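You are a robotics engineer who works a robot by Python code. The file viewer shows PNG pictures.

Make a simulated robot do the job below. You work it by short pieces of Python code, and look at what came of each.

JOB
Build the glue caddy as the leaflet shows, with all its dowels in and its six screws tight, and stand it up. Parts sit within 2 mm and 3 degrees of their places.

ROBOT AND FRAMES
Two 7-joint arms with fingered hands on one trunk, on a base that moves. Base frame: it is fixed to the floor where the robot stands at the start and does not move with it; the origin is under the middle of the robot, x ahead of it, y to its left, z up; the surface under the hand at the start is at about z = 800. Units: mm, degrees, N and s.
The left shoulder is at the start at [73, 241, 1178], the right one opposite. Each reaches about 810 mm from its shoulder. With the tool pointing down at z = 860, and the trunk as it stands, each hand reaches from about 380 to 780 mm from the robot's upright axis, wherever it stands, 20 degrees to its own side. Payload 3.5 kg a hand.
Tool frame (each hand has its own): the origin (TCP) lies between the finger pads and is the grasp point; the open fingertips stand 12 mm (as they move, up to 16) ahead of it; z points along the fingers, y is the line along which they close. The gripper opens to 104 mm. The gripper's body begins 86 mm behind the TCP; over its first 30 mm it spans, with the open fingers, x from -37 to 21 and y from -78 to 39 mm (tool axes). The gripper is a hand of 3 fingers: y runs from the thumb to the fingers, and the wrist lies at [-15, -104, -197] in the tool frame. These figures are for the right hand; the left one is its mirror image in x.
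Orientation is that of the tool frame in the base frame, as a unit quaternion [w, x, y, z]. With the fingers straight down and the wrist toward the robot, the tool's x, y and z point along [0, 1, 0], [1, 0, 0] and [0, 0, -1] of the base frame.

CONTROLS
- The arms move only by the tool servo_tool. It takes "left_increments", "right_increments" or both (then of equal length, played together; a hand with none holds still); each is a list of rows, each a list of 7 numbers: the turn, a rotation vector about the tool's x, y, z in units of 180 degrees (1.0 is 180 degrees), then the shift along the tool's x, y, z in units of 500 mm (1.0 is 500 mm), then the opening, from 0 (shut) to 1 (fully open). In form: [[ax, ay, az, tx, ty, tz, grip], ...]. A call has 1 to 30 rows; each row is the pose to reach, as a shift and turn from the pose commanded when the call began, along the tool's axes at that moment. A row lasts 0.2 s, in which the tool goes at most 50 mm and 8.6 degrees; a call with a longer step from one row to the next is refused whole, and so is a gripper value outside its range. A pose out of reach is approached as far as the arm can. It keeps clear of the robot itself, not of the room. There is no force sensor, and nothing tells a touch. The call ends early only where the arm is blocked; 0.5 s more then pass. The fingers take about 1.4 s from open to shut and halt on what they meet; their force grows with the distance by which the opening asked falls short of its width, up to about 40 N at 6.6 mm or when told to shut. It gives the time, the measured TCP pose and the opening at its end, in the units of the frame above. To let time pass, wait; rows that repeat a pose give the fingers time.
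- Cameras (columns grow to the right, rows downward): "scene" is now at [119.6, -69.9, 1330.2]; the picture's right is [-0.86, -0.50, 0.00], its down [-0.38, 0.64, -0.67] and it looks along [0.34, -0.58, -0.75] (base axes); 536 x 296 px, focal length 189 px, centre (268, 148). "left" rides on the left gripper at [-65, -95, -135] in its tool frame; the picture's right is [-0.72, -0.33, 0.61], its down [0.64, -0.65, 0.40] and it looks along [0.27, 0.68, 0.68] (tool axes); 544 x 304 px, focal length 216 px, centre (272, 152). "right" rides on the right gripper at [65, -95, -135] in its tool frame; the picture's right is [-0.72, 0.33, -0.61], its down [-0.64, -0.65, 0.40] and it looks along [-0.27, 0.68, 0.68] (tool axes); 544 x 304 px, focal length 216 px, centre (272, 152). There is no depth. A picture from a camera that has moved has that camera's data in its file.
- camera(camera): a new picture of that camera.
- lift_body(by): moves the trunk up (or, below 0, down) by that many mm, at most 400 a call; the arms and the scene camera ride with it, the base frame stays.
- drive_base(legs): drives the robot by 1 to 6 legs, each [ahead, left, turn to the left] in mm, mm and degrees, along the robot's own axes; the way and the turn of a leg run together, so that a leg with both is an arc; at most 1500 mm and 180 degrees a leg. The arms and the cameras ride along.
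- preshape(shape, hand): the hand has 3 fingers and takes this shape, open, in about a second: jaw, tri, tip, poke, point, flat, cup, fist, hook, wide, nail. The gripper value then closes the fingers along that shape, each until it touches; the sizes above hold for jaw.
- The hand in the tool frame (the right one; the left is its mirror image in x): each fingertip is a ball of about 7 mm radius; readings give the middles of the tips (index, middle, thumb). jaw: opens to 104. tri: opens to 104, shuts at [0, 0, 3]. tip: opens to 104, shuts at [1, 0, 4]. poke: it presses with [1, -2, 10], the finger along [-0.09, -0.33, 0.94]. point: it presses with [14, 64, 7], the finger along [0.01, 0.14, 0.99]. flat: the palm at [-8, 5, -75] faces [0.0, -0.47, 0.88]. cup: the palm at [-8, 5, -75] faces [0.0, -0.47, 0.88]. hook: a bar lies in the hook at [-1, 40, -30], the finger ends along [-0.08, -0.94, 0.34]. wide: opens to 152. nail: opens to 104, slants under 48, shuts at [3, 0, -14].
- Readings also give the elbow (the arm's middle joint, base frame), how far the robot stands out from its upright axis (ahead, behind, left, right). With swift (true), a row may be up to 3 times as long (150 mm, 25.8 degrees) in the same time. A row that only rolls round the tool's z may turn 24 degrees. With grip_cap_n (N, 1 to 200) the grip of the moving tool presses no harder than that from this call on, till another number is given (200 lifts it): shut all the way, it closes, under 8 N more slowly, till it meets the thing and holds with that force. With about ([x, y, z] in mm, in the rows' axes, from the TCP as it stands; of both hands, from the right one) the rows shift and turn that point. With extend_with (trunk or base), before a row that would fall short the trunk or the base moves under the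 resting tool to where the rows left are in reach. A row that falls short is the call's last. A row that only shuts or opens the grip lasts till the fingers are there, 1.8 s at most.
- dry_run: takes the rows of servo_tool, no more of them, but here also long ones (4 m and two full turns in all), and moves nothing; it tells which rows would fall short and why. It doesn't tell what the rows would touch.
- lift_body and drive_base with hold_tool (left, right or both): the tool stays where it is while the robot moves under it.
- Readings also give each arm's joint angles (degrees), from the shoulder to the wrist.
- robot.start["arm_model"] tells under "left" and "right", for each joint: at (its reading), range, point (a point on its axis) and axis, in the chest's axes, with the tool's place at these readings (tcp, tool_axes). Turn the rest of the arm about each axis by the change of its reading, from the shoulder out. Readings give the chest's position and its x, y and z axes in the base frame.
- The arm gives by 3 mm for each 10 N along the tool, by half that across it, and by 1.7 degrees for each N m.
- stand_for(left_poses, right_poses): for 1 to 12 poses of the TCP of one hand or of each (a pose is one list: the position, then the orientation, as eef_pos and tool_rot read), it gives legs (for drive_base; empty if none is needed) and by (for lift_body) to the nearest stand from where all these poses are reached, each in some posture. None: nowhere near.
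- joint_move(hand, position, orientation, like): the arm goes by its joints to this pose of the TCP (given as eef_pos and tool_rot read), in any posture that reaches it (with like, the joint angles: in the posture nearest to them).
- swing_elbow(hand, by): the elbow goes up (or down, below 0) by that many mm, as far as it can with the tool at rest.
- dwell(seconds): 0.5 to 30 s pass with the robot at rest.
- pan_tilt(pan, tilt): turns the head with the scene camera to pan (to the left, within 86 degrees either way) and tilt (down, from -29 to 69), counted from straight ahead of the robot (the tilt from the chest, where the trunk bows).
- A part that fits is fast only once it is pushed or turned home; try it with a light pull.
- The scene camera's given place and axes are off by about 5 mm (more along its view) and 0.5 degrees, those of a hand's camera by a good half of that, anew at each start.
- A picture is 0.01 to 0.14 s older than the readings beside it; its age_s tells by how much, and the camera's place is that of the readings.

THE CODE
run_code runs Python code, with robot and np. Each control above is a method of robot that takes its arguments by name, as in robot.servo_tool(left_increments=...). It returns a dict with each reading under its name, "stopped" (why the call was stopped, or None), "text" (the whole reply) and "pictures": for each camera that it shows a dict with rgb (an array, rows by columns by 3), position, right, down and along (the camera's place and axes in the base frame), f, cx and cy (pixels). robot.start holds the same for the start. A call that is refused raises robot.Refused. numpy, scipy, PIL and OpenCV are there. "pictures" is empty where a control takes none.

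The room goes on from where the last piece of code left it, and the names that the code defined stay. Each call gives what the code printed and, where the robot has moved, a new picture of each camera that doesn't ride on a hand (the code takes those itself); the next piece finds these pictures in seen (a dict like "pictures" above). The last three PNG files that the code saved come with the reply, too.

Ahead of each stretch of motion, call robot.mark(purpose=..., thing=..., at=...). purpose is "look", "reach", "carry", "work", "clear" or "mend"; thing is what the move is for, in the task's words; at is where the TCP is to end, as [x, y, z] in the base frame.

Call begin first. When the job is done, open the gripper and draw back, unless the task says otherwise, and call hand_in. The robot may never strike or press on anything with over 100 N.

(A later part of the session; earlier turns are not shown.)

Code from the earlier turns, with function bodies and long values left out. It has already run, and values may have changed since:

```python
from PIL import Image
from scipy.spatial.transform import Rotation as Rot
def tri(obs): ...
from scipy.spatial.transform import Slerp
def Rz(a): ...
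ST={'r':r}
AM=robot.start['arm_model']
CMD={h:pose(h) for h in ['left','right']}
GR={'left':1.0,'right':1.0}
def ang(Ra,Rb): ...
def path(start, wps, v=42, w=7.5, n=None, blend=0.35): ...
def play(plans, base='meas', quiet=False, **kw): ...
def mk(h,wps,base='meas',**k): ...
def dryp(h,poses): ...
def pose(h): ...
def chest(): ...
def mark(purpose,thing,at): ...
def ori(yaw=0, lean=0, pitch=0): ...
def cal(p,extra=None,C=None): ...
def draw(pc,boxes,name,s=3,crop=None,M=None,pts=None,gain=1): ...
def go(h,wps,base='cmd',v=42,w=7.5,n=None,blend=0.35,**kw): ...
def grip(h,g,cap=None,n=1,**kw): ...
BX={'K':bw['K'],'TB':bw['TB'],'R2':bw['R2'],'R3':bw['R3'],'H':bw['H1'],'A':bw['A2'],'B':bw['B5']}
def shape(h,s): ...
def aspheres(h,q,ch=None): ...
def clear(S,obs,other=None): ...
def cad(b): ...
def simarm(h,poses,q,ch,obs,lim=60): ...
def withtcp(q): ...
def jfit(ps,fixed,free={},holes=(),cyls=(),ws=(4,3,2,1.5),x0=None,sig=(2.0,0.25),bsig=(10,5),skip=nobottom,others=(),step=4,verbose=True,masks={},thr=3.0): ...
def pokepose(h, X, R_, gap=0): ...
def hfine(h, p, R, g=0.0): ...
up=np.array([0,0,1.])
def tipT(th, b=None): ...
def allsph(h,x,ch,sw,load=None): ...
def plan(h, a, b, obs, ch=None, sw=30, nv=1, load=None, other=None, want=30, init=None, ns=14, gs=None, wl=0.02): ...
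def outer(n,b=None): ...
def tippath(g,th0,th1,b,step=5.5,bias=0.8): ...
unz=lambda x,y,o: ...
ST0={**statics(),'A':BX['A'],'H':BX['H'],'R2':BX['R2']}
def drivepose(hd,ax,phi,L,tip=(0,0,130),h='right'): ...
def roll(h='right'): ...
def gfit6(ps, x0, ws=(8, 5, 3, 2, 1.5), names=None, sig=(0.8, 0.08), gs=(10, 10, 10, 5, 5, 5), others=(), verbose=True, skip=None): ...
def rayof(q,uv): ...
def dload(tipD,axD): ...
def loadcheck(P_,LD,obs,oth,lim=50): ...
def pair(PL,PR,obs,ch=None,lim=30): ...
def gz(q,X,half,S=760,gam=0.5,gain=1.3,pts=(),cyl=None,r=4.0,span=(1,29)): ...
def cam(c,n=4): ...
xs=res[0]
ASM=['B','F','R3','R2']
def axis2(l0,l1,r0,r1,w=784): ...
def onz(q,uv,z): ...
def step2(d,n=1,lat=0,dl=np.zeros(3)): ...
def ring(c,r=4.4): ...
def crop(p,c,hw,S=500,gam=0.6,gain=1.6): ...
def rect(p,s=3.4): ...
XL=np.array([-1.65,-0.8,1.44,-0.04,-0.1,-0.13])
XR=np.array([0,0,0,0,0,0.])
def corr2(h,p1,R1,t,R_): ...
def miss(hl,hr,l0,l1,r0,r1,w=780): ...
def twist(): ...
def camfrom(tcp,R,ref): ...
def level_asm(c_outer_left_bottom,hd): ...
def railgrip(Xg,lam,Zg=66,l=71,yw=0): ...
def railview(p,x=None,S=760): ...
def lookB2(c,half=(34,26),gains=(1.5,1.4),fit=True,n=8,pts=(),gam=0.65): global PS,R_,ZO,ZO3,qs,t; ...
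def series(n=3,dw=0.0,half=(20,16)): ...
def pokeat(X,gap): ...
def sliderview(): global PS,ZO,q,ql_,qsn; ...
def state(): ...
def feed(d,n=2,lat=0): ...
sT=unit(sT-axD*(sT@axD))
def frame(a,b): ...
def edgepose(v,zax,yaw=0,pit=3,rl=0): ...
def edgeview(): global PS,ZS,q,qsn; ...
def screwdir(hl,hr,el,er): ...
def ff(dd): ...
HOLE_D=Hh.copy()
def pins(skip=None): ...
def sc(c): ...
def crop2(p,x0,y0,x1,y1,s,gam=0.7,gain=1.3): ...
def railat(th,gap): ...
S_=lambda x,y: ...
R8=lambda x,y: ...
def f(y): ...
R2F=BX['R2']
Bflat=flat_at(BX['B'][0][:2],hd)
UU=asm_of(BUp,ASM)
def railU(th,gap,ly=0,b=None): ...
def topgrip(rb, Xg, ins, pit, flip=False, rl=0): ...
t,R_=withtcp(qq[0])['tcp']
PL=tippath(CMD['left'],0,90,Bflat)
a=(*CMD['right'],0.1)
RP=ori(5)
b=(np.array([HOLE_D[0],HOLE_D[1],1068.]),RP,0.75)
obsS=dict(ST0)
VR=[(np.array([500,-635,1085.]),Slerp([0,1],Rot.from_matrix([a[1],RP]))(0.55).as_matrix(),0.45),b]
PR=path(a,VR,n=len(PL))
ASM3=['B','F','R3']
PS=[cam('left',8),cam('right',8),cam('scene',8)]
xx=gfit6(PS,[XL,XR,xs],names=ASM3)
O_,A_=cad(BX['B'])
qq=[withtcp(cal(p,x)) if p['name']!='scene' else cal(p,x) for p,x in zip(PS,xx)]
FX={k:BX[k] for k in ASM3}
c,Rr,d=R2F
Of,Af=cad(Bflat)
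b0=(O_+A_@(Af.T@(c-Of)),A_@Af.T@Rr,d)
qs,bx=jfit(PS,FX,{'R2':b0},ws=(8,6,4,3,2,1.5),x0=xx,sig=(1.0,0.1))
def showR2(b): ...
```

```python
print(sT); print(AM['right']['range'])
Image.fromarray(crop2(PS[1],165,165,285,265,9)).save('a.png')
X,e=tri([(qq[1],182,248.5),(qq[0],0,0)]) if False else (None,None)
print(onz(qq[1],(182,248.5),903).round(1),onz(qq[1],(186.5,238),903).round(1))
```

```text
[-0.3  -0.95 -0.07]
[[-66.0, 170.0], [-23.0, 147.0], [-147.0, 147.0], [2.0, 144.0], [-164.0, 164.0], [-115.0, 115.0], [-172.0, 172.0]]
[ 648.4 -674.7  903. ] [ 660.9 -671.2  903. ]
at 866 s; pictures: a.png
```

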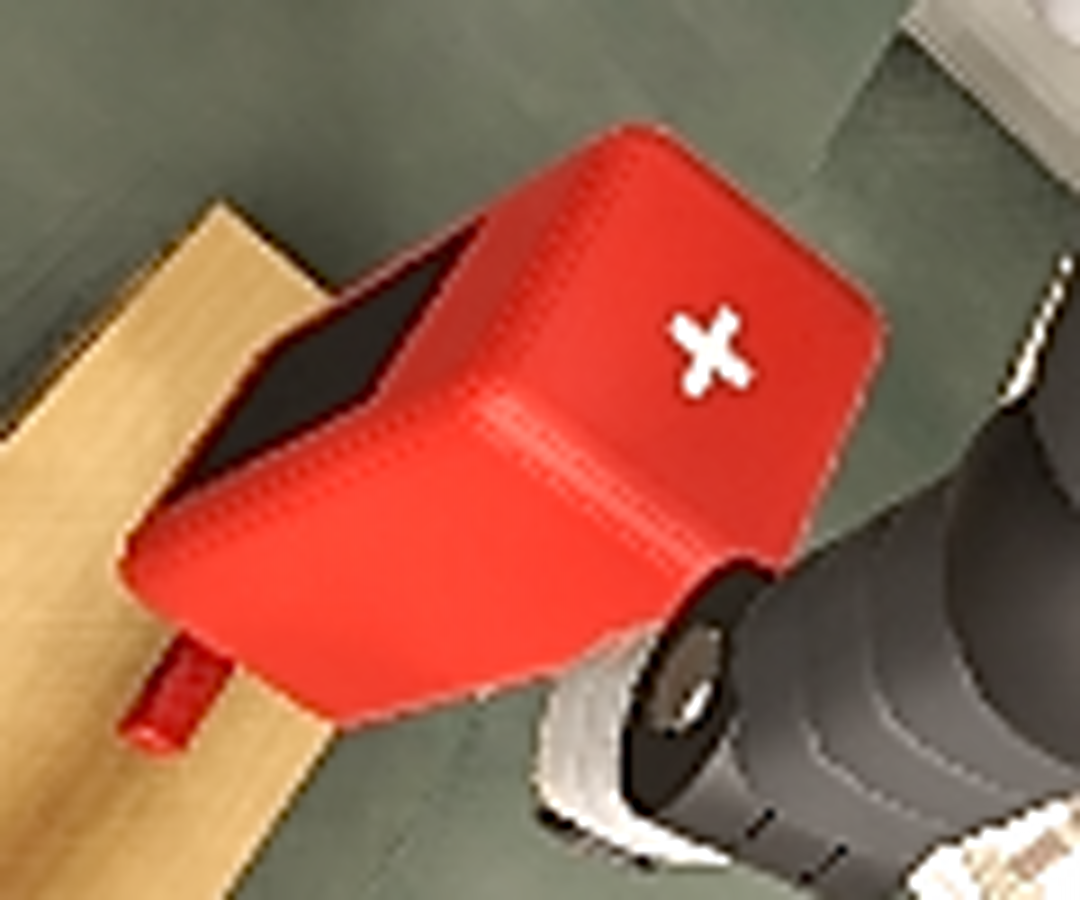

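```python
tipD=np.array([0,0,157.]); axD=np.array([0,0,1.]); LD=dload(tipD,axD)
def edge2(v,zax,yaw,pit,sv):
    aw=Rz(yaw)@np.array([np.cos(np.radians(pit)),0,-np.sin(np.radians(pit))]); R1=frame(aw,-up)@frame(axD,sv).T
    return np.array([378,v,zax])-R1@(tipD-axD*98),R1
RPk=ori(7); pPk=np.array([677.5,-670.3,965]); ch=chest()
obs={k:v for k,v in ST0.items() if k!='red'}; obs.update({k:BX[k] for k in ASM})
q0=simarm('right',path((*CMD['right'],0.75),[(pPk,RPk,0.75),(pPk+up*97,RPk,0)]),np.array(ST['r']['right_joint angles']),ch,{})
hX,ax_=outer('sL'); pD,RDv=drivepose(hX,ax_,38,25,tip=tipD)
for v,yaw in ((-470,0),(-470,20),(-480,40)):
    pe,Re=edge2(v,842,yaw,3,np.array([0,-1.,0])); a=(pPk+up*97,RPk,0); sl=Slerp([0,1],Rot.from_matrix([RPk,Re]))
    V=[(np.array([560,-700,1095.]),sl(0.25).as_matrix(),0),(np.array([360,-600,950.]),sl(0.75).as_matrix(),0),(pe+up*25,Re,0),(pe,Re,0)]
    P_=path(a,V); print(v,yaw,len(P_)); q1=simarm('right',P_,q0,ch,obs); loadcheck(P_,LD,obs,None)
    P2=path((pe,Re,0),[(pe+up*40,Re,0),(pD-ax_*25+up*15,RDv,0),(pD,RDv,0)]); simarm('right',P2,q1,ch,obs); loadcheck(P2,LD,obs,None)
```

```text
n 6 err 0.0 jm 36 [ 89.  17. -28.  41.  36. -79.  -3.] sw 31 elbow [ 314. -701. 1159.] {}
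-470 0 15
 n 15 err 3.5 jm 1 [-23. -18.  -6.  86. -15.  67.  -8.] sw -61 elbow [-101. -527.  923.] {}
load {'table': (25, 14), 'TB': (25, 7), 'yellow': (-14, 4)}
 n 20 err 8.5 jm 1 [ -28.  -22.  -28.  117. -163.   33.    4.] sw -53 elbow [-117. -497.  945.] {}
load {'table': (34, 19), 'B': (22, 19), 'R2': (46, 19)}
-470 20 15
 n 15 err 0.0 jm 5 [-15.  14. -26.  91.  10.  61.  -8.] sw 6 elbow [ -71. -685.  901.] {'table': (58, 14), 'A': (58, 12)}
load {'table': (24, 14), 'TB': (38, 6), 'yellow': (-13, 4)}
 n 20 err 0.0 jm 18 [ 11.  14. -66. 118. -32. -49. -80.] sw 12 elbow [  49. -670.  884.] {}
load {'table': (34, 19), 'B': (22, 19), 'R2': (46, 19)}
-480 40 15
 n 15 err 0.0 jm 10 [  -8.  -13.   22.   86.  127.  -83. -125.] sw -14 elbow [ -37. -567.  891.] {'table': (45, 14), 'A': (25, 14)}
load {'table': (22, 14), 'TB': (38, 0), 'yellow': (-14, 3), 'A': (27, 14)}
 n 20 err 0.0 jm 1 [ -27.  -22.  -30.  118.    8.  -34. -168.] sw -52 elbow [-115. -496.  945.] {'table': (58, 0), 'A': (29, 0)}
load {'table': (34, 19), 'A': (42, 0), 'B': (22, 19), 'R2': (46, 19)}
at 866 s; pictures: none, as the robot has not moved
```

```python
pl,Rl=CMD['left']
RPo=ori(-80)
PL=mk('left',[(pl,Rl,0.42)],'cmd',n=2)+path((pl,Rl,0.42),[(pl-Rl[:,2]*75+up*12,Rl,0.42)],n=4)
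PR=mk('right',[(pPk+up*50,RPk,0.72),(pPk,RPk,0.66)],'cmd',n=6)
obs=dict(ST0); obs.update({k:BX[k] for k in ASM}); pair(PL,PR,obs)
mark('mend','screwdriver',pPk)
play({'left':[(pl,Rl,0.42)]},'cmd')
play({'left':path((pl,Rl,0.42),[(pl-Rl[:,2]*75+up*12,Rl,0.42)],n=6),'right':PR},'cmd')
p=cam('right',4); Image.fromarray(crop2(p,0,0,544,304,2)).save('a.png')
```

```text
apart [322, 311, 306, 309, 317, 322] ikerr 0.0 jm 43 41 {('L', 'B'): (-1, 0), ('R', 'yellow'): (20, 3), ('R', 'red'): (-2, 5)}
left p [ 535.5 -326.5  970.1] z [ 0.01 -0.84 -0.54] y [ 1.    0.01 -0.  ] open 44.1 cmd-meas [ 0.25 -0.93  0.93] 0.36 q [44.6, 28.4, -33.2, 98.3, 57.4, -49.5, 55.7]
t 867.9 stopped None
left p [ 535.1  -263.84 1021.8 ] z [ 0.01 -0.84 -0.54] y [ 1.    0.01 -0.01] open 44.1 cmd-meas [ 0.02 -0.19  1.3 ] 0.29 q [47.2, 36.8, -27.2, 101.2, 68.6, -54.9, 52.9]
right p [ 678.89 -668.85  965.1 ] z [ 0.  0. -1.] y [0.99 0.12 0.  ] open 69.7 cmd-meas [-1.39 -1.45 -0.1 ] 0.06 q [77.6, 17.8, -27.3, 43.7, 34.8, -70.4, -2.4]
t 869.5 stopped None
at 870 s; pictures: scene, a.png
```

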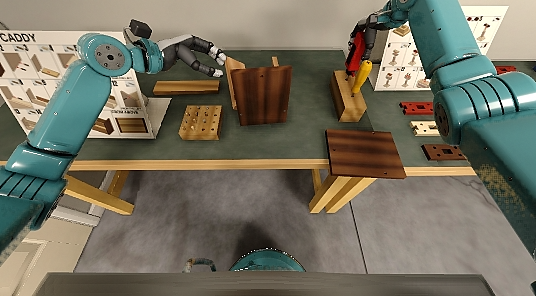

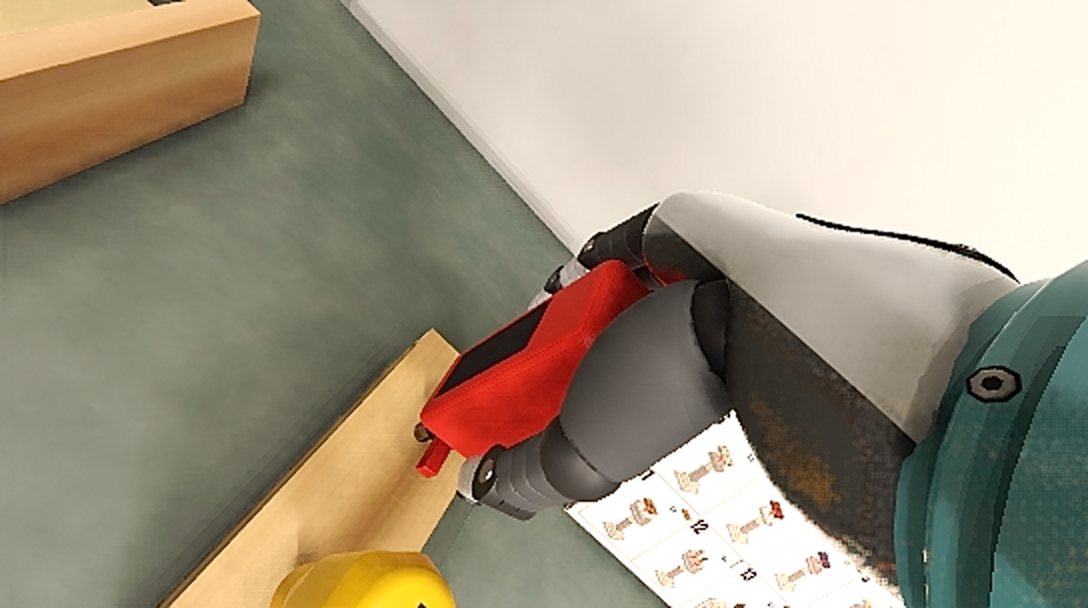

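```python
grip('right',0.0,cap=40); print(round(roll()))
shape('left','poke'); GR['left']=0
obs={k:v for k,v in ST0.items() if k!='red'}; obs.update({k:BX[k] for k in ASM}); ch=chest()
hX,ax_=outer('sL'); pD,RDv=drivepose(hX,ax_,72,36,tip=tipD)
sW=RDv@np.array([0,-1.,0]); slid=pD+RDv@(tipD-axD*98)+sW*27; print(slid,sW)
RPo=ori(-84+6,0,0); pPo=pokepose('left',slid,RPo,0)+sW*40
pr,Rr=CMD['right']; a=(pr+up*97,Rr,0); b=(pD,RDv,0); sl=Slerp([0,1],Rot.from_matrix([Rr,RDv]))
othL=allsph('left',(pPo,RPo,0),ch,30)[0]
init=[(np.array([575,-722,1110.]),sl(0.15).as_matrix(),0),(np.array([420,-620,960.]),sl(0.6).as_matrix(),0),(np.array([330,-420,880.]),sl(0.95).as_matrix(),0)]
VR=plan('right',a,b,obs,load=LD,other=othL,want=35,init=init,ns=22)
PR=mk('right',[(pr+up*97,Rr,0)],'cmd',n=5)+path(a,VR); qR=simarm('right',PR,np.array(ST['r']['right_joint angles']),ch,obs); loadcheck(PR[4:],LD,obs,othL)
pl,Rl=CMD['left']; PL=mk('left',[(np.array([430,-255,1000.]),Slerp([0,1],Rot.from_matrix([Rl,RPo]))(0.6).as_matrix()),(pPo,RPo)],'cmd',n=16); simarm('left',PL,np.array(ST['r']['left_joint angles']),ch,obs); pair(PL,PR,obs)
```

```text
right p [ 678.71 -668.92  965.1 ] z [ 0.  0. -1.] y [0.99 0.12 0.  ] open 27.6 cmd-meas [-1.21 -1.38 -0.1 ] 0.06 q [77.6, 17.8, -27.3, 43.8, 34.8, -70.4, -2.3]
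t 871.7 stopped None
tips [[7.6, 22.8, 3.3], [-11.3, 22.7, 4.5], [-0.5, -26.9, 3.5]]
2
poke 0.1 [[-1.8, 6.2, 4.7], [9.2, -3.2, -44.9], [-9.8, 1.3, -39.5]]
[ 388.53 -322.64  883.36] [ 0.03 -0.31  0.95]
via [([569.0, -721.0, 1138.0], 4), ([440.0, -622.0, 961.0], 16), ([328.0, -431.0, 875.0], 6)] viol 0.1
 n 31 err 0.0 jm 6 [  55.    5. -107.  115.  -12.  -97.  -67.] sw 60 elbow [ 239. -621.  970.] {'yellow': (29, 0)}
load {'table': (35, 26), 'TB': (32, 0), 'yellow': (34, 8), 'B': (33, 26), 'other': (41, 25)}
 n 16 err 0.0 jm 33 [ 59.  30. -52. 111.  71. -78. -13.] sw 55 elbow [ 247.   -9. 1025.] {'B': (36, 0)}
apart [327, 337, 349, 361, 365, 369, 381, 395, 398, 382, 352, 321, 286, 250, 216, 189, 170, 154, 137, 124, 114, 107, 107, 113, 112, 106, 98, 86, 71, 66, 70] ikerr 0.0 jm 33 18 {('L', 'B'): (17, 1)}
at 873 s; pictures: scene
```

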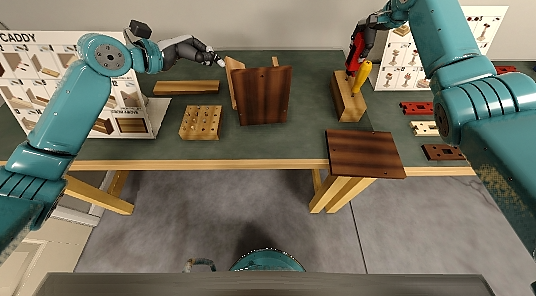

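```python
VR[0]=(np.array([575,-730,1112.]),VR[0][1],0)
PR=mk('right',[(pr+up*97,Rr,0)],'cmd',n=5)+path(a,VR); qR=simarm('right',PR,np.array(ST['r']['right_joint angles']),ch,obs); loadcheck(PR[4:],LD,obs,othL)
mark('mend','screwdriver',pD)
play({'right':PR[:5]},'cmd',grip_cap_n=40)
print(round(roll()),ST['r']['right_opening'])
play({'right':PR[5:],'left':PL},'cmd')
PS=[cam('left',8),cam('right',8),cam('scene',8)]; xx=gfit6(PS,[XL,XR,xs],names=ASM3); print(np.round(xx,2))
qs=[dict(withtcp(cal(p,x)),x=x) for p,x in zip(PS[:2],xx)]; t,R_=qs[1]['tcp']
Image.fromarray(np.vstack([draw(q,{k:BX[k] for k in ASM},None,2,gain=1.2,pts=[t+R_@tipD,slid]) for q in qs])).save('a.png')
```

```text
n 31 err 0.0 jm 6 [  55.    5. -106.  115.  -12.  -97.  -67.] sw 59 elbow [ 237. -622.  967.] {'yellow': (29, 0)}
load {'table': (35, 26), 'TB': (32, 0), 'yellow': (27, 8), 'B': (33, 26), 'other': (41, 25)}
right p [ 677.4  -670.52 1062.8 ] z [-0. -0. -1.] y [ 0.99  0.12 -0.  ] open 25.8 cmd-meas [ 0.1   0.22 -0.8 ] 0.17 q [89.2, 16.5, -26.8, 39.7, 34.8, -78.9, -3.3]
t 874.8 stopped None
2 25.8
right p [ 363.11 -490.9   901.7 ] z [ 0.95 -0.31 -0.03] y [ 0.14  0.52 -0.84] open 25.9 cmd-meas [-34.15 169.95 -43.85] 28.57 q [55.3, 29.2, -98.1, 135.4, -15.7, -103.2, -50.4]
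left p [ 392.83 -334.8   930.8 ] z [ 0.  0. -1.] y [ 0.21 -0.98 -0.  ] open 0.1 cmd-meas [-0.95 -0.73  0.3 ] 0.27 q [59.6, 30.5, -51.9, 111.1, 71.3, -78.5, -13.5]
t 879.4 stopped None
assembly moved [-0.41  0.45  1.53  0.05  0.05 -0.4 ]
[[-1.69 -0.77  1.49 -0.03 -0.1  -0.14]
 [ 0.03 -0.04 -0.12  0.    0.01  0.  ]
 [-0.12 -0.58 -1.47 -0.02  0.04  0.2 ]]
at 879 s; pictures: scene, a.png
```

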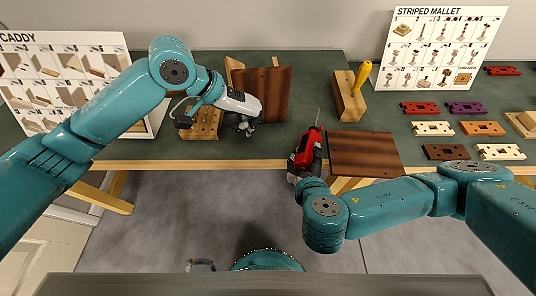

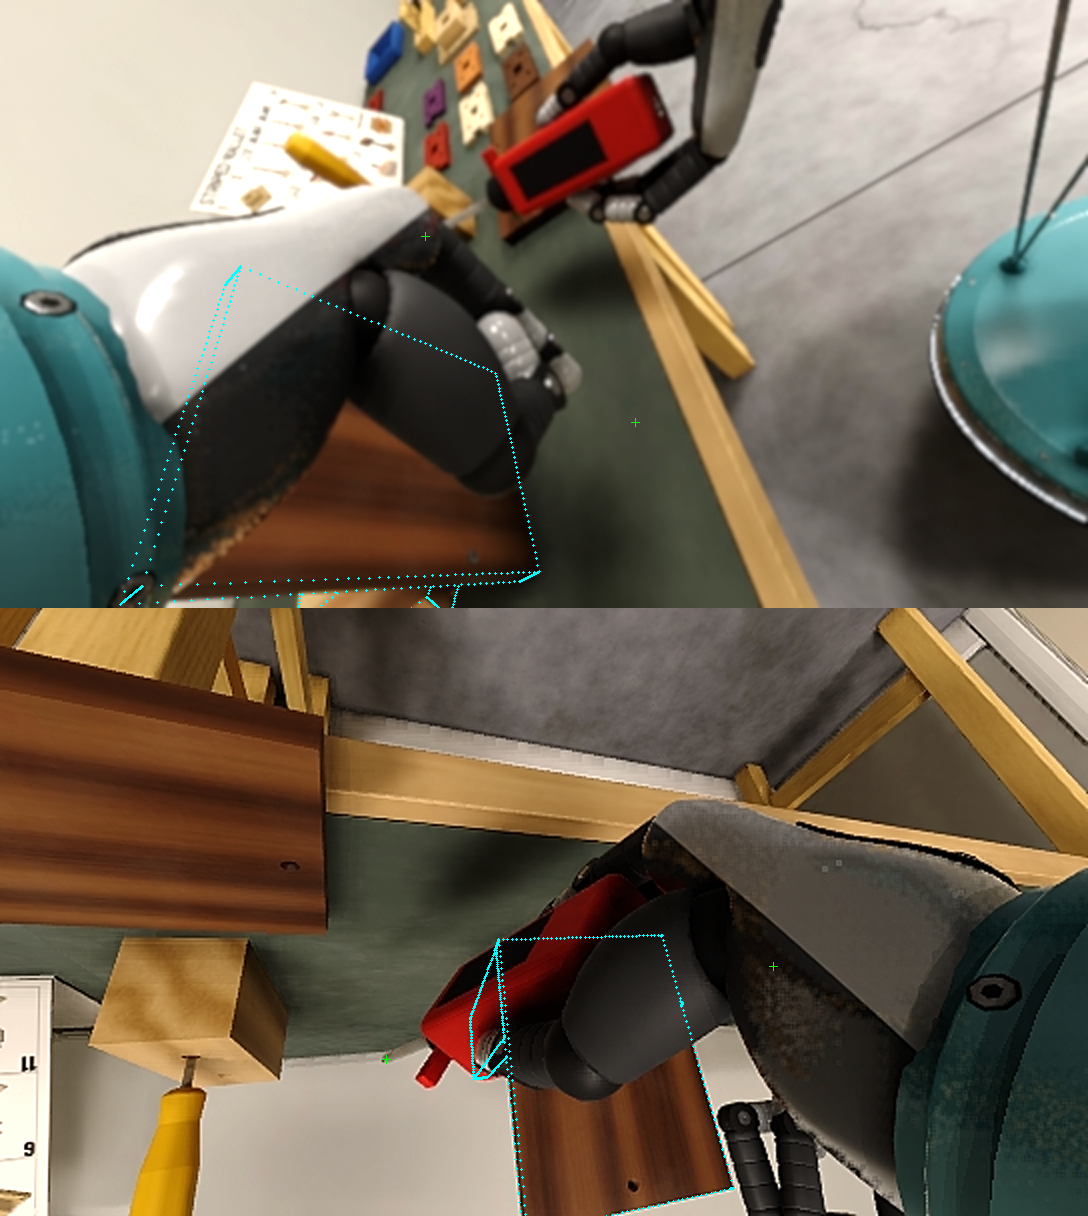

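```python
print(ST['r']['text'][:1800])
for i,x in enumerate(PR[5:]): print(i,x[0].round(0),round(np.linalg.norm(x[0]-pose('right')[0])),round(ang(x[1],pose('right')[1])),round(allsph('right',x,ch,30)[1]))
```

```text
t: 879.4
left_eef_pos: [242.0, -455.9, 930.8]
left_tool_rot: [-0.002, 0.997, -0.083, 0.001]
left_opening: 0.1
left_shape: poke
left_fingertips: [[-2.4, 0.1, 3.1], [9.7, -4.1, -47.4], [-6.1, -2.9, -41.0]]
left_joint angles: [59.6, 30.5, -51.9, 111.1, 71.3, -78.5, -13.5]
left_elbow: [222.3, -98.2, 1024.8]
right_eef_pos: [156.9, -590.1, 901.7]
right_tool_rot: [0.463, -0.111, 0.709, -0.52]
right_opening: 25.9
right_shape: jaw
right_fingertips: [[2.8, 22.0, 3.5], [-11.5, 22.3, 4.1], [-0.5, -26.9, 3.5]]
right_joint angles: [55.3, 29.2, -98.1, 135.4, -15.7, -103.2, -50.4]
right_elbow: [-69.1, -773.8, 988.9]
right hand out of reach, approached as far as the arm can: row 20 (row 20: the arm would meet the robot's body; short by 4.0 mm and 1.0 degrees)
left joints allow a turn about the tool's z of: [170.0, -80.0]
right joints allow a turn about the tool's z of: [230.0, 0.0]
trunk travel left (down, up): [-279.0, 475.0]
robot x, y, heading: [-185.6, -337.8, -21.9]
stands out: [488.0, 240.0, 447.0, 425.0]
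chest position: [-137.0, -357.0, 1185.6]
chest axes: [[0.919, -0.367, -0.1445], [0.3709, 0.9287, 0.0001], [0.1341, -0.0537, 0.9895]]
head pan, tilt: [0.0, 57.9]
0 [ 662. -679. 1070.] 391 136 547
1 [ 634. -696. 1083.] 385 128 517
2 [ 606. -712. 1097.] 382 121 487
3 [ 582. -721. 1103.] 375 114 459
4 [ 563. -719. 1097.] 360 107 435
5 [ 548. -708. 1082.] 337 100 410
6 [ 533. -697. 1065.] 314 93 387
7 [ 519. -686. 1049.] 290 85 364
8 [ 505. -674. 1033.] 266 78 343
9 [ 490. -663. 1017.] 243 71 324
10 [ 476. -651. 1001.] 220 64 307
11 [ 462. -638.  987.] 196 57 294
12 [ 449. -623.  973.] 173 50 285
13 [ 435. -607.  960.] 149 43 277
14 [ 422. -590.  949.] 124 35 270
15 [ 410. -571.  938.] 99 28 266
16 [ 397. -550.  928.] 74 21 265
17 [ 385. -530.  919.] 48 14 266
18 [ 373. -509.  910.] 22 6 270
19 [ 361. -488.  901.] 4 1 274
20 [ 349. -467.  891.] 30 8 280
21 [ 336. -446.  882.] 56 16 287
22 [ 329. -418.  874.] 85 22 301
23 [ 328. -380.  867.] 122 24 323
24 [ 329. -339.  861.] 161 27 349
25 [ 329. -321.  858.] 179 29 361
at 879 s; pictures: none, as the robot has not moved
```

```python
CMD['right']=pose('right'); GR['right']=0
pr,Rr=CMD['right']; sl=Slerp([0,1],Rot.from_matrix([Rr,RDv]))
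PR=mk('right',[(np.array([345,-435,872.]),sl(0.55).as_matrix()),(pD,RDv)],'cmd')
print([round(allsph('right',x,ch,30)[1]) for x in PR]); dryp('right',PR); simarm('right',PR,np.array(ST['r']['right_joint angles']),ch,obs); loadcheck(PR,LD,obs,othL)
```

```text
[279, 291, 307, 327, 350, 361]
right hand would fall short: row 1, 2, 3, 4, 5, 6 (row 1: the arm would meet the robot's body; short by 16.0 mm and 4.0 degrees; the last pose is in reach with the trunk moved by 50.0 mm; with extend_with the robot looks for a place from which the rows are in reach)
right fingertips at the last pose, as now bent (base frame): [[194.0, -417.0, 835.0], [198.0, -404.0, 841.0], [190.0, -429.0, 884.0]]
 n 6 err 0.0 jm 10 [  55.    5. -107.  115.  -12.  -97.  -66.] sw 60 elbow [ 239. -620.  970.] {}
load {'table': (35, 5), 'B': (32, 2), 'other': (40, 4)}
at 879 s; pictures: scene
```

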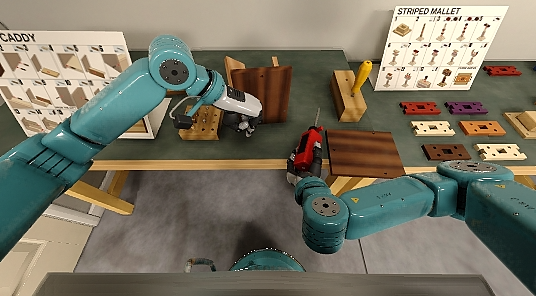

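```python
hX,ax_=outer('sL'); print(hX,ax_)
pD,RDv=drivepose(hX,ax_,38,12,tip=tipD); sl=Slerp([0,1],Rot.from_matrix([Rr,RDv]))
PR=mk('right',[(np.array([360,-440,875.]),sl(0.5).as_matrix()),(pD-ax_*8,RDv),(pD,RDv)],'cmd'); print(pD)
dryp('right',PR); loadcheck(PR,LD,obs,othL)
for d in (20,35,50):
    P2=[(x[0]+np.array([d*min(1,(i+1)/2),0,0]),x[1],0) for i,x in enumerate(PR)]; print(d); dryp('right',P2)
```

```text
[ 520.76 -298.75  858.9 ] [ 0.99  0.11 -0.  ]
[ 352.7  -316.53  859.56]
every row is in reach
right fingertips at the last pose, as now bent (base frame): [[221.0, -410.0, 843.0], [223.0, -402.0, 855.0], [210.0, -446.0, 876.0]]
load {'table': (35, 6), 'B': (9, 6), 'F': (49, 6), 'R3': (37, 2), 'R2': (32, 6), 'other': (33, 4)}
20
every row is in reach
right fingertips at the last pose, as now bent (base frame): [[240.0, -418.0, 843.0], [242.0, -410.0, 856.0], [228.0, -454.0, 876.0]]
35
every row is in reach
right fingertips at the last pose, as now bent (base frame): [[254.0, -423.0, 843.0], [256.0, -415.0, 856.0], [242.0, -459.0, 876.0]]
50
every row is in reach
right fingertips at the last pose, as now bent (base frame): [[267.0, -429.0, 843.0], [270.0, -421.0, 856.0], [256.0, -465.0, 876.0]]
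at 879 s; pictures: scene
```

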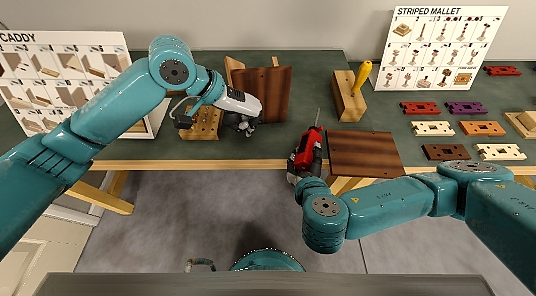

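```python
Zs=[gz(q,t+R_@(tipD-axD*98)+R_@[0,-20,0],hf,S=780,gam=0.7,gain=1.3,pts=[t+R_@(tipD-axD*98)+R_@[0,-27,0],t+R_@tipD]) for q,hf in zip(qs,(30,30))]; ZO=[z[1] for z in Zs]
Image.fromarray(np.hstack([z[0] for z in Zs])).save('a.png')
```

```text
at 879 s; pictures: a.png
```

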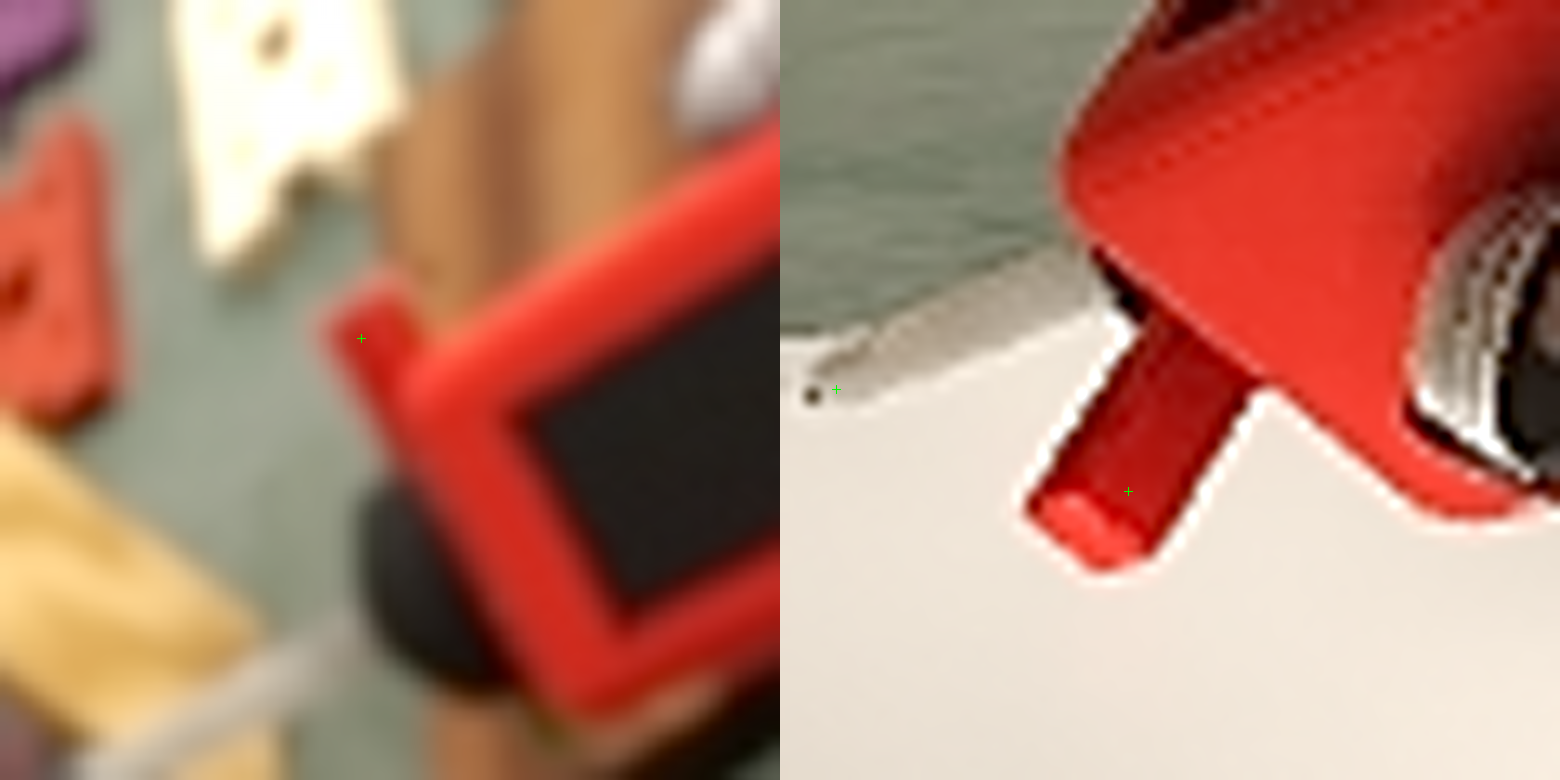

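```python
slid,e=tri([(qs[0],*unz(358,302,ZO[0])),(qs[1],*unz(1092-780,533,ZO[1]))]); print(slid.round(1),(R_.T@(slid-t)).round(1),e)
sW=R_@np.array([0,-1.,0]); print(sW)
tl,Rl_=qs[0]['tcp']; print('left cmd-true',(CMD['left'][0]-tl).round(1))
bT=np.array([-2.4,0.1,3.1])
qr=np.array(ST['r']['right_joint angles']); othR=np.vstack([hfine('right',*pose('right'),0.25),aspheres('right',qr,ch)]); LDw=np.c_[t+LD[:,:3]@R_.T,LD[:,3]]
for yaw,ln in ((-78,0),(-90,0),(-100,0),(-110,0),(-100,10)):
    RPo=ori(yaw,0,-ln); p0=slid+sW*7-RPo@bT
    PL=mk('left',[(p0+sW*14+np.array([0,25,38]),RPo),(p0+sW*10,RPo)],'cmd'); simarm('left',PL+[(p0-sW*10,RPo,0)],np.array(ST['r']['left_joint angles']),ch,obs)
    print(yaw,ln,[round(clear(hfine('left',*x),{},othR)['other']) for x in PL+[(p0-sW*10,RPo,0)]],[round(clear(hfine('left',*x),{},LDw)['other']) for x in PL+[(p0-sW*10,RPo,0)]])
```

```text
[ 414.5 -525.7  926. ] [  1.2 -30.6  57.9] [array([-0.2, -0.2]), array([ 0.2, -0.5])]
[-0.14 -0.52  0.84]
left cmd-true [-3.8  0.3  0.4]
 n 8 err 0.0 jm 20 [ 69.  -2. -62.  81.  60. -73.  -9.] sw 51 elbow [ 293. -176. 1047.] {}
-78 0 [101, 81, 66, 54, 59, 50, 46, 39] [95, 71, 51, 40, 46, 29, 20, 1]
 n 8 err 0.0 jm 18 [ 71.  -3. -61.  74.  69. -74. -25.] sw 50 elbow [ 296. -185. 1055.] {}
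-90 0 [100, 81, 66, 54, 58, 49, 47, 39] [94, 71, 51, 40, 46, 30, 21, 1]
 n 8 err 0.0 jm 16 [ 72.  -6. -61.  68.  75. -77. -39.] sw 50 elbow [ 298. -197. 1064.] {}
-100 0 [100, 81, 66, 54, 57, 48, 45, 38] [94, 71, 51, 41, 46, 31, 21, 2]
 n 8 err 0.0 jm 12 [ 74.  -9. -60.  59.  80. -81. -52.] sw 50 elbow [ 299. -213. 1076.] {}
-110 0 [100, 81, 66, 54, 57, 47, 44, 36] [94, 71, 52, 41, 45, 30, 22, 2]
 n 8 err 0.0 jm 10 [ 77. -11. -64.  61.  72. -82. -36.] sw 54 elbow [ 300. -225. 1088.] {}
-100 10 [100, 81, 66, 53, 57, 47, 45, 38] [94, 70, 51, 40, 45, 30, 22, 3]
at 879 s; pictures: none, as the robot has not moved
```

```python
RPo=ori(-78); p0=slid+sW*7-RPo@bT+R_[:,2]*0.5; offL=CMD['left'][0]-tl
mark('mend','screwdriver slider',p0)
go('left',[(p0+offL*0.6+sW*14+np.array([0,25,36]),RPo),(p0+offL*0.6+sW*10,RPo)])
PS=[cam('left',6),cam('right',6)]; qs=[dict(withtcp(cal(p,x)),x=x) for p,x in zip(PS,xx)]; t,R_=qs[1]['tcp']; tl,Rl_=qs[0]['tcp']
sT_=np.array([1.2,-30.6,57.9]); slid=t+R_@sT_; ball=tl+Rl_@np.array(ST['r']['left_fingertips'][0]); print((R_.T@(ball-slid)).round(1))
Zs=[gz(q,slid+sW*6,hf,S=780,gam=0.7,gain=1.3,pts=[slid,ball]) for q,hf in zip(qs,(40,45))]; ZO=[z[1] for z in Zs]
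Image.fromarray(np.hstack([z[0] for z in Zs])).save('a.png')
```

```text
left p [ 413.4  -533.16  941.  ] z [ 0.    0.01 -1.  ] y [ 0.21 -0.98 -0.01] open 0.1 cmd-meas [-0.8  -0.77  2.62] 0.42 q [74.7, -1.6, -67.3, 80.5, 64.6, -70.6, -5.0]
t 881.3 stopped None
[  1.3 -18.5   3. ]
at 881 s; pictures: scene, a.png
```

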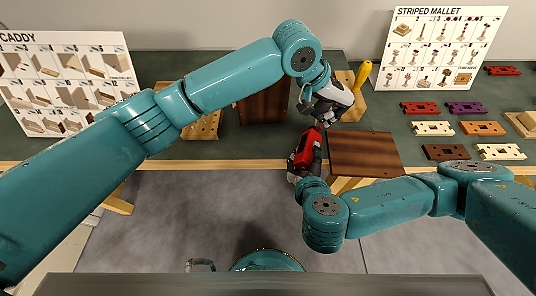

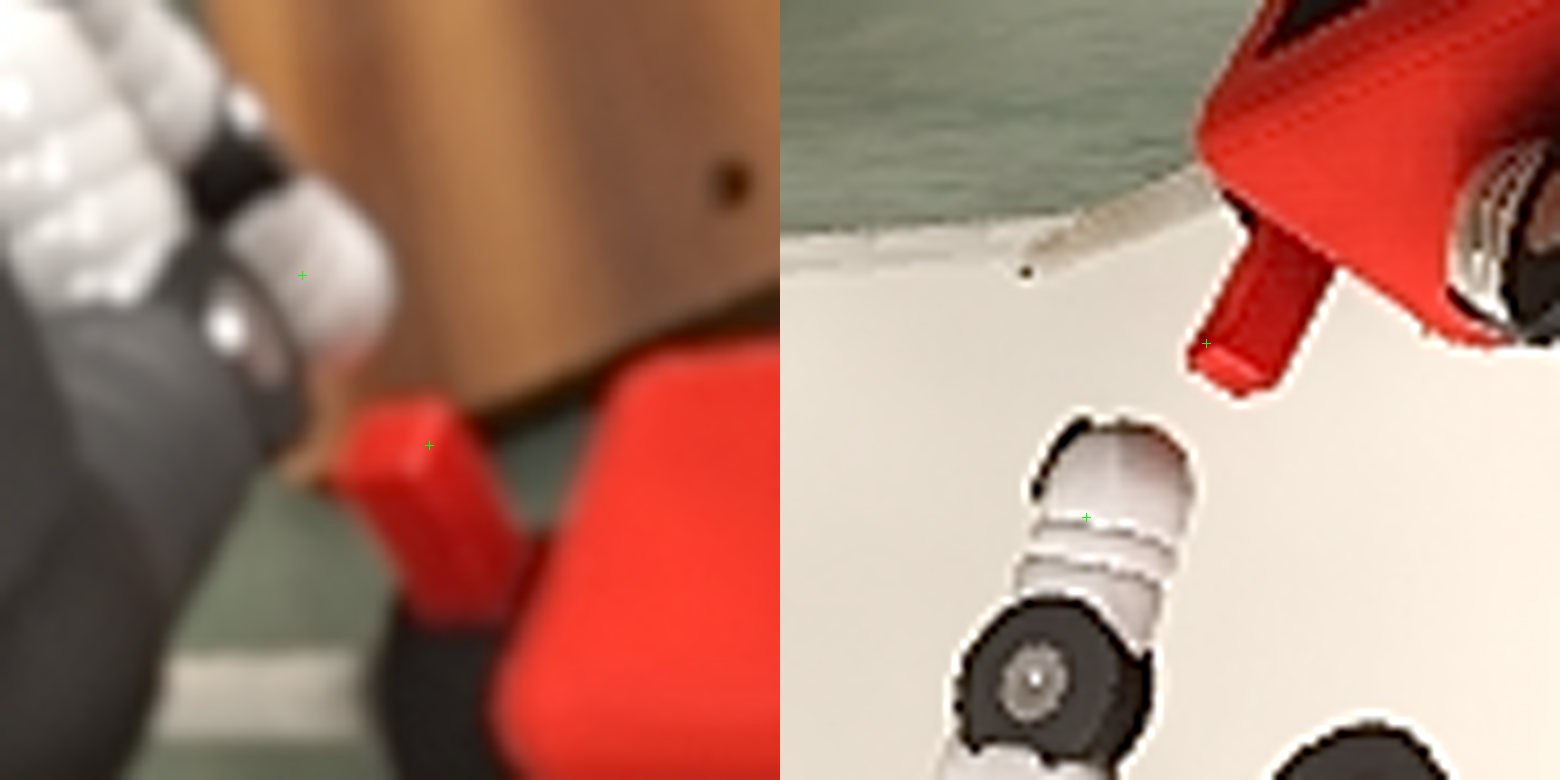

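```python
Xs,e1=tri([(qs[0],*unz(390,440,ZO[0])),(qs[1],*unz(1232-780,372,ZO[1]))]); Xb,e2=tri([(qs[0],*unz(316,275,ZO[0])),(qs[1],*unz(1120-780,490,ZO[1]))])
dT=R_.T@(Xb-Xs); print(dT.round(1),(R_.T@(Xs-t)).round(1),e1,e2)
```

```text
[  4.1 -14.6   0.9] [ -2.2 -32.9  58.2] [array([1. , 1.4]), array([-1.4,  1. ])] [array([1.1, 1.6]), array([-1.6,  1.3])]
at 881 s; pictures: none, as the robot has not moved
```

```python
pl,Rl=CMD['left']; c_=R_@np.array([-3.8,0,-0.3]); yv=R_[:,1]
play({'left':[(pl+c_+yv*d,Rl,0) for d in (3,9,14,18)]},'cmd')
PS=[cam('left',4),cam('right',4),cam('scene',4)]; qs=[dict(withtcp(cal(p,x)),x=x) for p,x in zip(PS[:2],xx)]
Zs=[gz(q,slid-sW*12,hf,S=780,gam=0.7,gain=1.3) for q,hf in zip(qs,(55,55))]; print(roll())
Image.fromarray(np.hstack([z[0] for z in Zs])).save('a.png'); Image.fromarray(crop2(PS[2],280,100,345,180,9)).save('b.png')
```

```text
left p [ 416.11 -522.62  929.2 ] z [ 0.  0. -1.] y [ 0.21 -0.98 -0.  ] open 0.1 cmd-meas [-0.19  1.21  1.35] 0.27 q [73.1, 0.6, -67.4, 81.6, 64.4, -69.6, -6.3]
t 882.5 stopped None
2.830134270303462
at 882 s; pictures: scene, a.png, b.png
```

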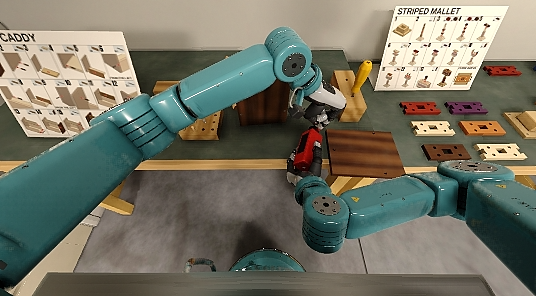

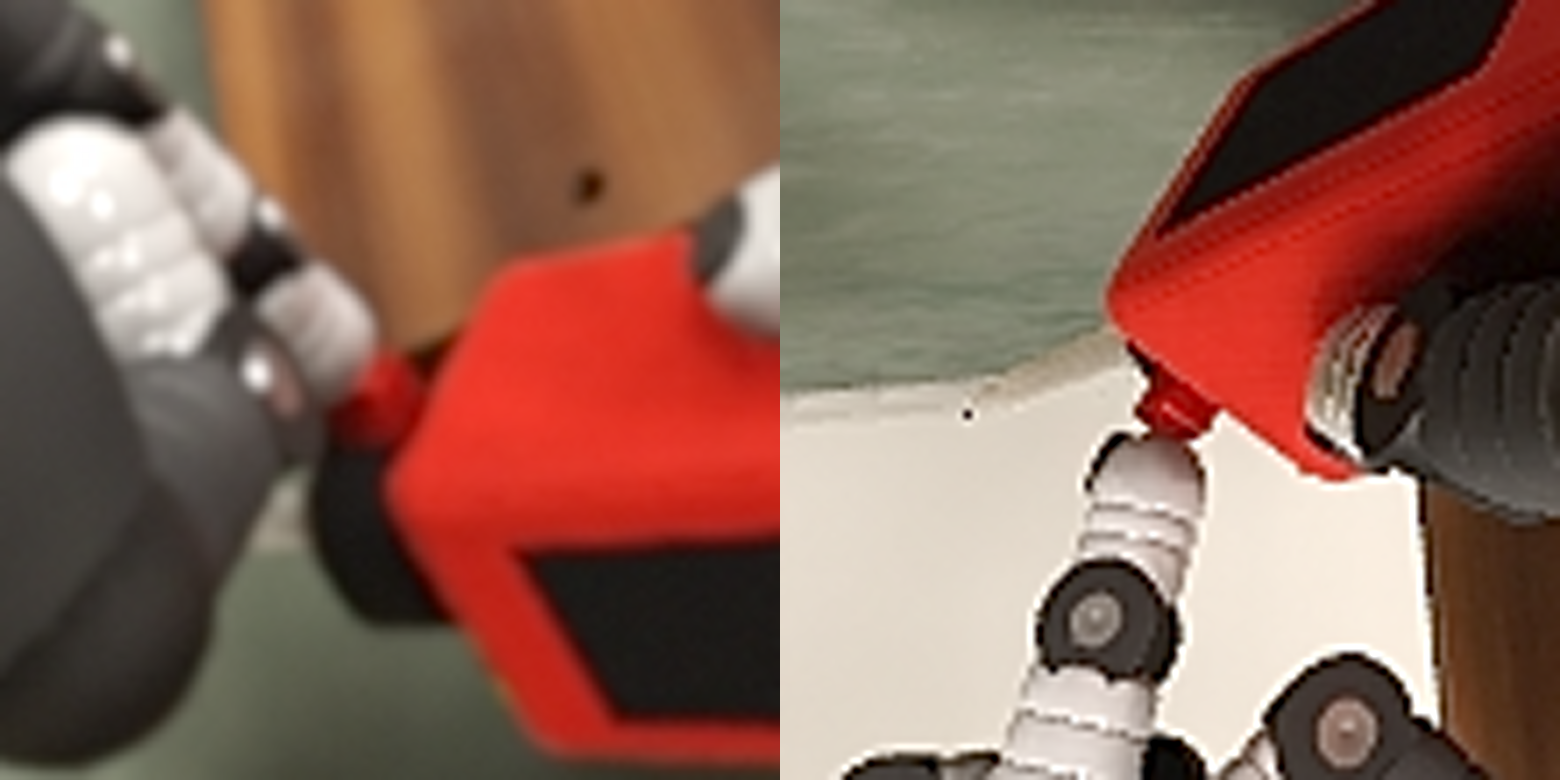

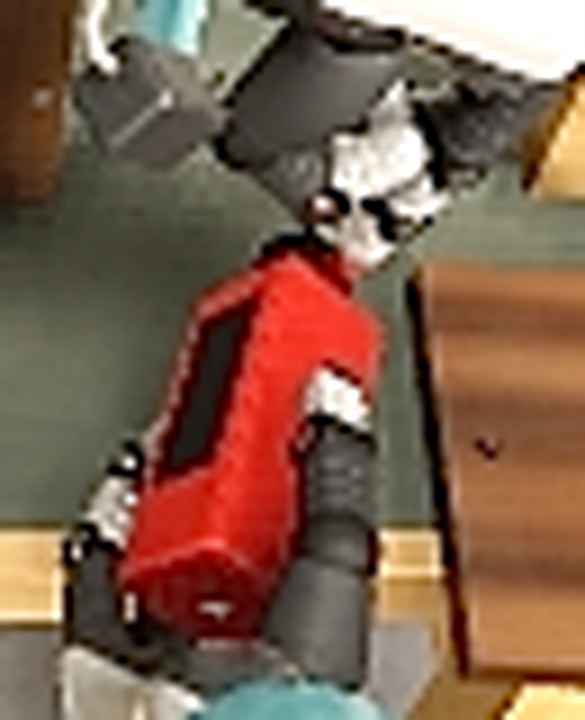

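```python
ZO=[z[1] for z in Zs]; t,R_=qs[1]['tcp']; d=R_.T@rayof(qs[1],unz(1180-780,412,ZO[1])); c=R_.T@(qs[1]['position']-t); print((c+d*(58.2-c[2])/d[2]).round(1))
print(CMD['right'][0]-pose('right')[0])
```

```text
[ -1.5 -19.6  58.2]
[-1.6  -0.31 -0.4 ]
at 882 s; pictures: none, as the robot has not moved
```

```python
O_,A_=cad(BX['B']); hd=np.degrees(np.arctan2(A_[1,2],A_[0,2])); print(hd,BX['B'][0])
RG=ori(hd); pG=O_+A_@[42,130,-9]; pG[2]=930.5
pl,Rl=CMD['left']; sl=Slerp([0,1],Rot.from_matrix([Rl,RG]))
PL=mk('left',[(pl+sW*25,Rl),(np.array([440,-440,1040.]),sl(0.35).as_matrix()),(pG+up*112,RG)],'cmd')
hX,ax_=outer('sL'); pD,RDv=drivepose(hX,ax_,38,12,tip=tipD); pr,Rr=CMD['right']; sl=Slerp([0,1],Rot.from_matrix([Rr,RDv]))
PR=mk('right',[(np.array([358,-440,875.]),sl(0.5).as_matrix()),(pD-ax_*8,RDv),(pD,RDv)],'cmd',n=9); dryp('right',PR)
PR=[(pr,Rr,0)]*3+PR; pair(PL,PR,obs); simarm('left',PL+path(PL[-1],[(pG,RG,0.4)]),np.array(ST['r']['left_joint angles']),ch,obs)
print([round(clear(hfine('left',*PL[min(i,len(PL)-1)]),{},np.c_[x[0]+LD[:,:3]@x[1].T,LD[:,3]])['other']) for i,x in enumerate(PR)]); loadcheck(PR,LD,obs,None)
```

```text
6.038136709212556 [ 537.36 -368.46  905.76]
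right hand would fall short: row 1, 2, 3, 4, 5, 6, 7, 8, 9 (row 1: the arm would meet the robot's body; short by 8.0 mm and 2.0 degrees; another posture of the arm reaches the last pose; with extend_with the robot looks for a place from which the rows are in reach)
right fingertips at the last pose, as now bent (base frame): [[219.0, -411.0, 843.0], [221.0, -401.0, 854.0], [208.0, -445.0, 877.0]]
apart [54, 67, 86, 113, 140, 161, 175, 186, 197, 210, 223, 227, 230] ikerr 0.0 jm 11 27 {('L', 'B'): (22, 10)}
 n 17 err 0.0 jm 12 [ 73.  16. -66.  92.  30. -93.  67.] sw 62 elbow [ 297.  -83. 1065.] {'B': (-11, 16)}
[25, 42, 64, 92, 119, 138, 150, 158, 163, 167, 172, 172]
load {'table': (35, 11), 'B': (9, 11), 'F': (49, 11), 'R3': (38, 6), 'R2': (32, 11)}
at 882 s; pictures: scene
```

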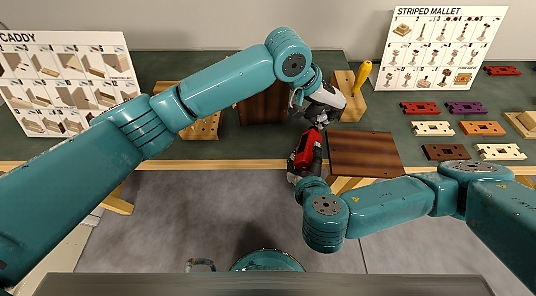

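```python
PR=mk('right',[(np.array([374,-478,884.]),sl(0.15).as_matrix()),(np.array([364,-420,868.]),sl(0.55).as_matrix()),(pD-ax_*6,RDv),(pD,RDv)],'cmd',n=9); dryp('right',PR); loadcheck(PR,LD,obs,None)
print([round(clear(np.c_[x[0]+LD[:,:3]@x[1].T,LD[:,3]],{'B':BX['B']})['B']) for x in PR])
```

```text
every row is in reach
right fingertips at the last pose, as now bent (base frame): [[219.0, -411.0, 843.0], [221.0, -401.0, 854.0], [208.0, -445.0, 877.0]]
load {'table': (35, 8), 'B': (9, 8), 'F': (49, 8), 'R3': (30, 3), 'R2': (32, 8)}
[75, 48, 20, 12, 12, 12, 13, 15, 9]
at 882 s; pictures: scene
```

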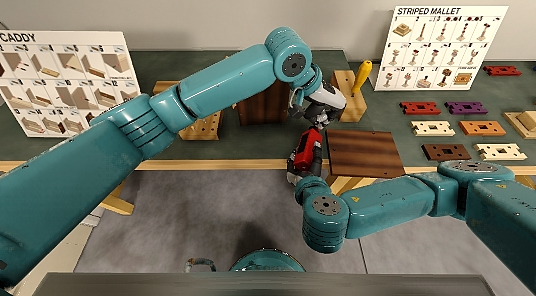

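```python
mark('mend','screw',pD)
r=play({'left':PL,'right':[(pr,Rr,0)]*3+PR},'cmd'); print([l for l in r['text'].split('\n') if 'reach' in l or 'short' in l])
shape('left','jaw')
go('left',[(pG+up*70,RG,0.5),(pG+up*3,RG,0.42)],n=6)
PS=[cam('left',8),cam('right',8),cam('scene',8)]; xx=gfit6(PS,[XL,XR,xs],names=ASM3); print(np.round(xx,2))
qs=[dict(withtcp(cal(p,x)),x=x) for p,x in zip(PS[:2],xx)]; t,R_=qs[1]['tcp']; tl,Rl_=qs[0]['tcp']; O_,A_=cad(BX['B']); print((A_.T@(tl-O_)).round(1))
Image.fromarray(np.vstack([draw(q,{k:BX[k] for k in ASM},None,2,gain=1.2,pts=[t+R_@tipD]) for q in qs])).save('a.png')
```

```text
left p [ 532.41 -327.4  1043.8 ] z [-0.01 -0.   -1.  ] y [ 0.99  0.11 -0.01] open 0.1 cmd-meas [ 0.64  0.67 -1.3 ] 0.38 q [84.2, 14.0, -59.7, 91.3, 38.6, -103.4, 63.7]
right p [ 354.16 -316.98  859.7 ] z [ 0.99  0.1  -0.01] y [-0.08  0.78 -0.62] open 26.3 cmd-meas [-1.46  0.46 -0.14] 0.39 q [52.1, 16.3, -103.2, 116.3, -27.8, -70.5, -39.6]
t 885.4 stopped None
[]
jaw 94.0 [[-5.0, 54.3, 4.4], [11.0, 55.0, 4.3], [-0.6, -56.5, 2.4]]
left p [ 532.46 -325.34  932.2 ] z [-0.  0. -1.] y [ 0.99  0.11 -0.  ] open 42.5 cmd-meas [ 0.59 -1.39  1.3 ] 0.29 q [73.0, 16.5, -66.1, 91.8, 30.4, -92.8, 67.2]
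t 888.1 stopped None
assembly moved [ 1.24  0.79 -0.23 -0.03 -0.08  0.61]
[[-1.24 -0.22  1.12 -0.07 -0.08 -0.1 ]
 [-0.3   0.31  0.1  -0.   -0.01 -0.01]
 [-0.32 -0.86 -1.42  0.01  0.02  0.19]]
[ 44.6 133.1  -7.9]
at 888 s; pictures: scene, a.png
```

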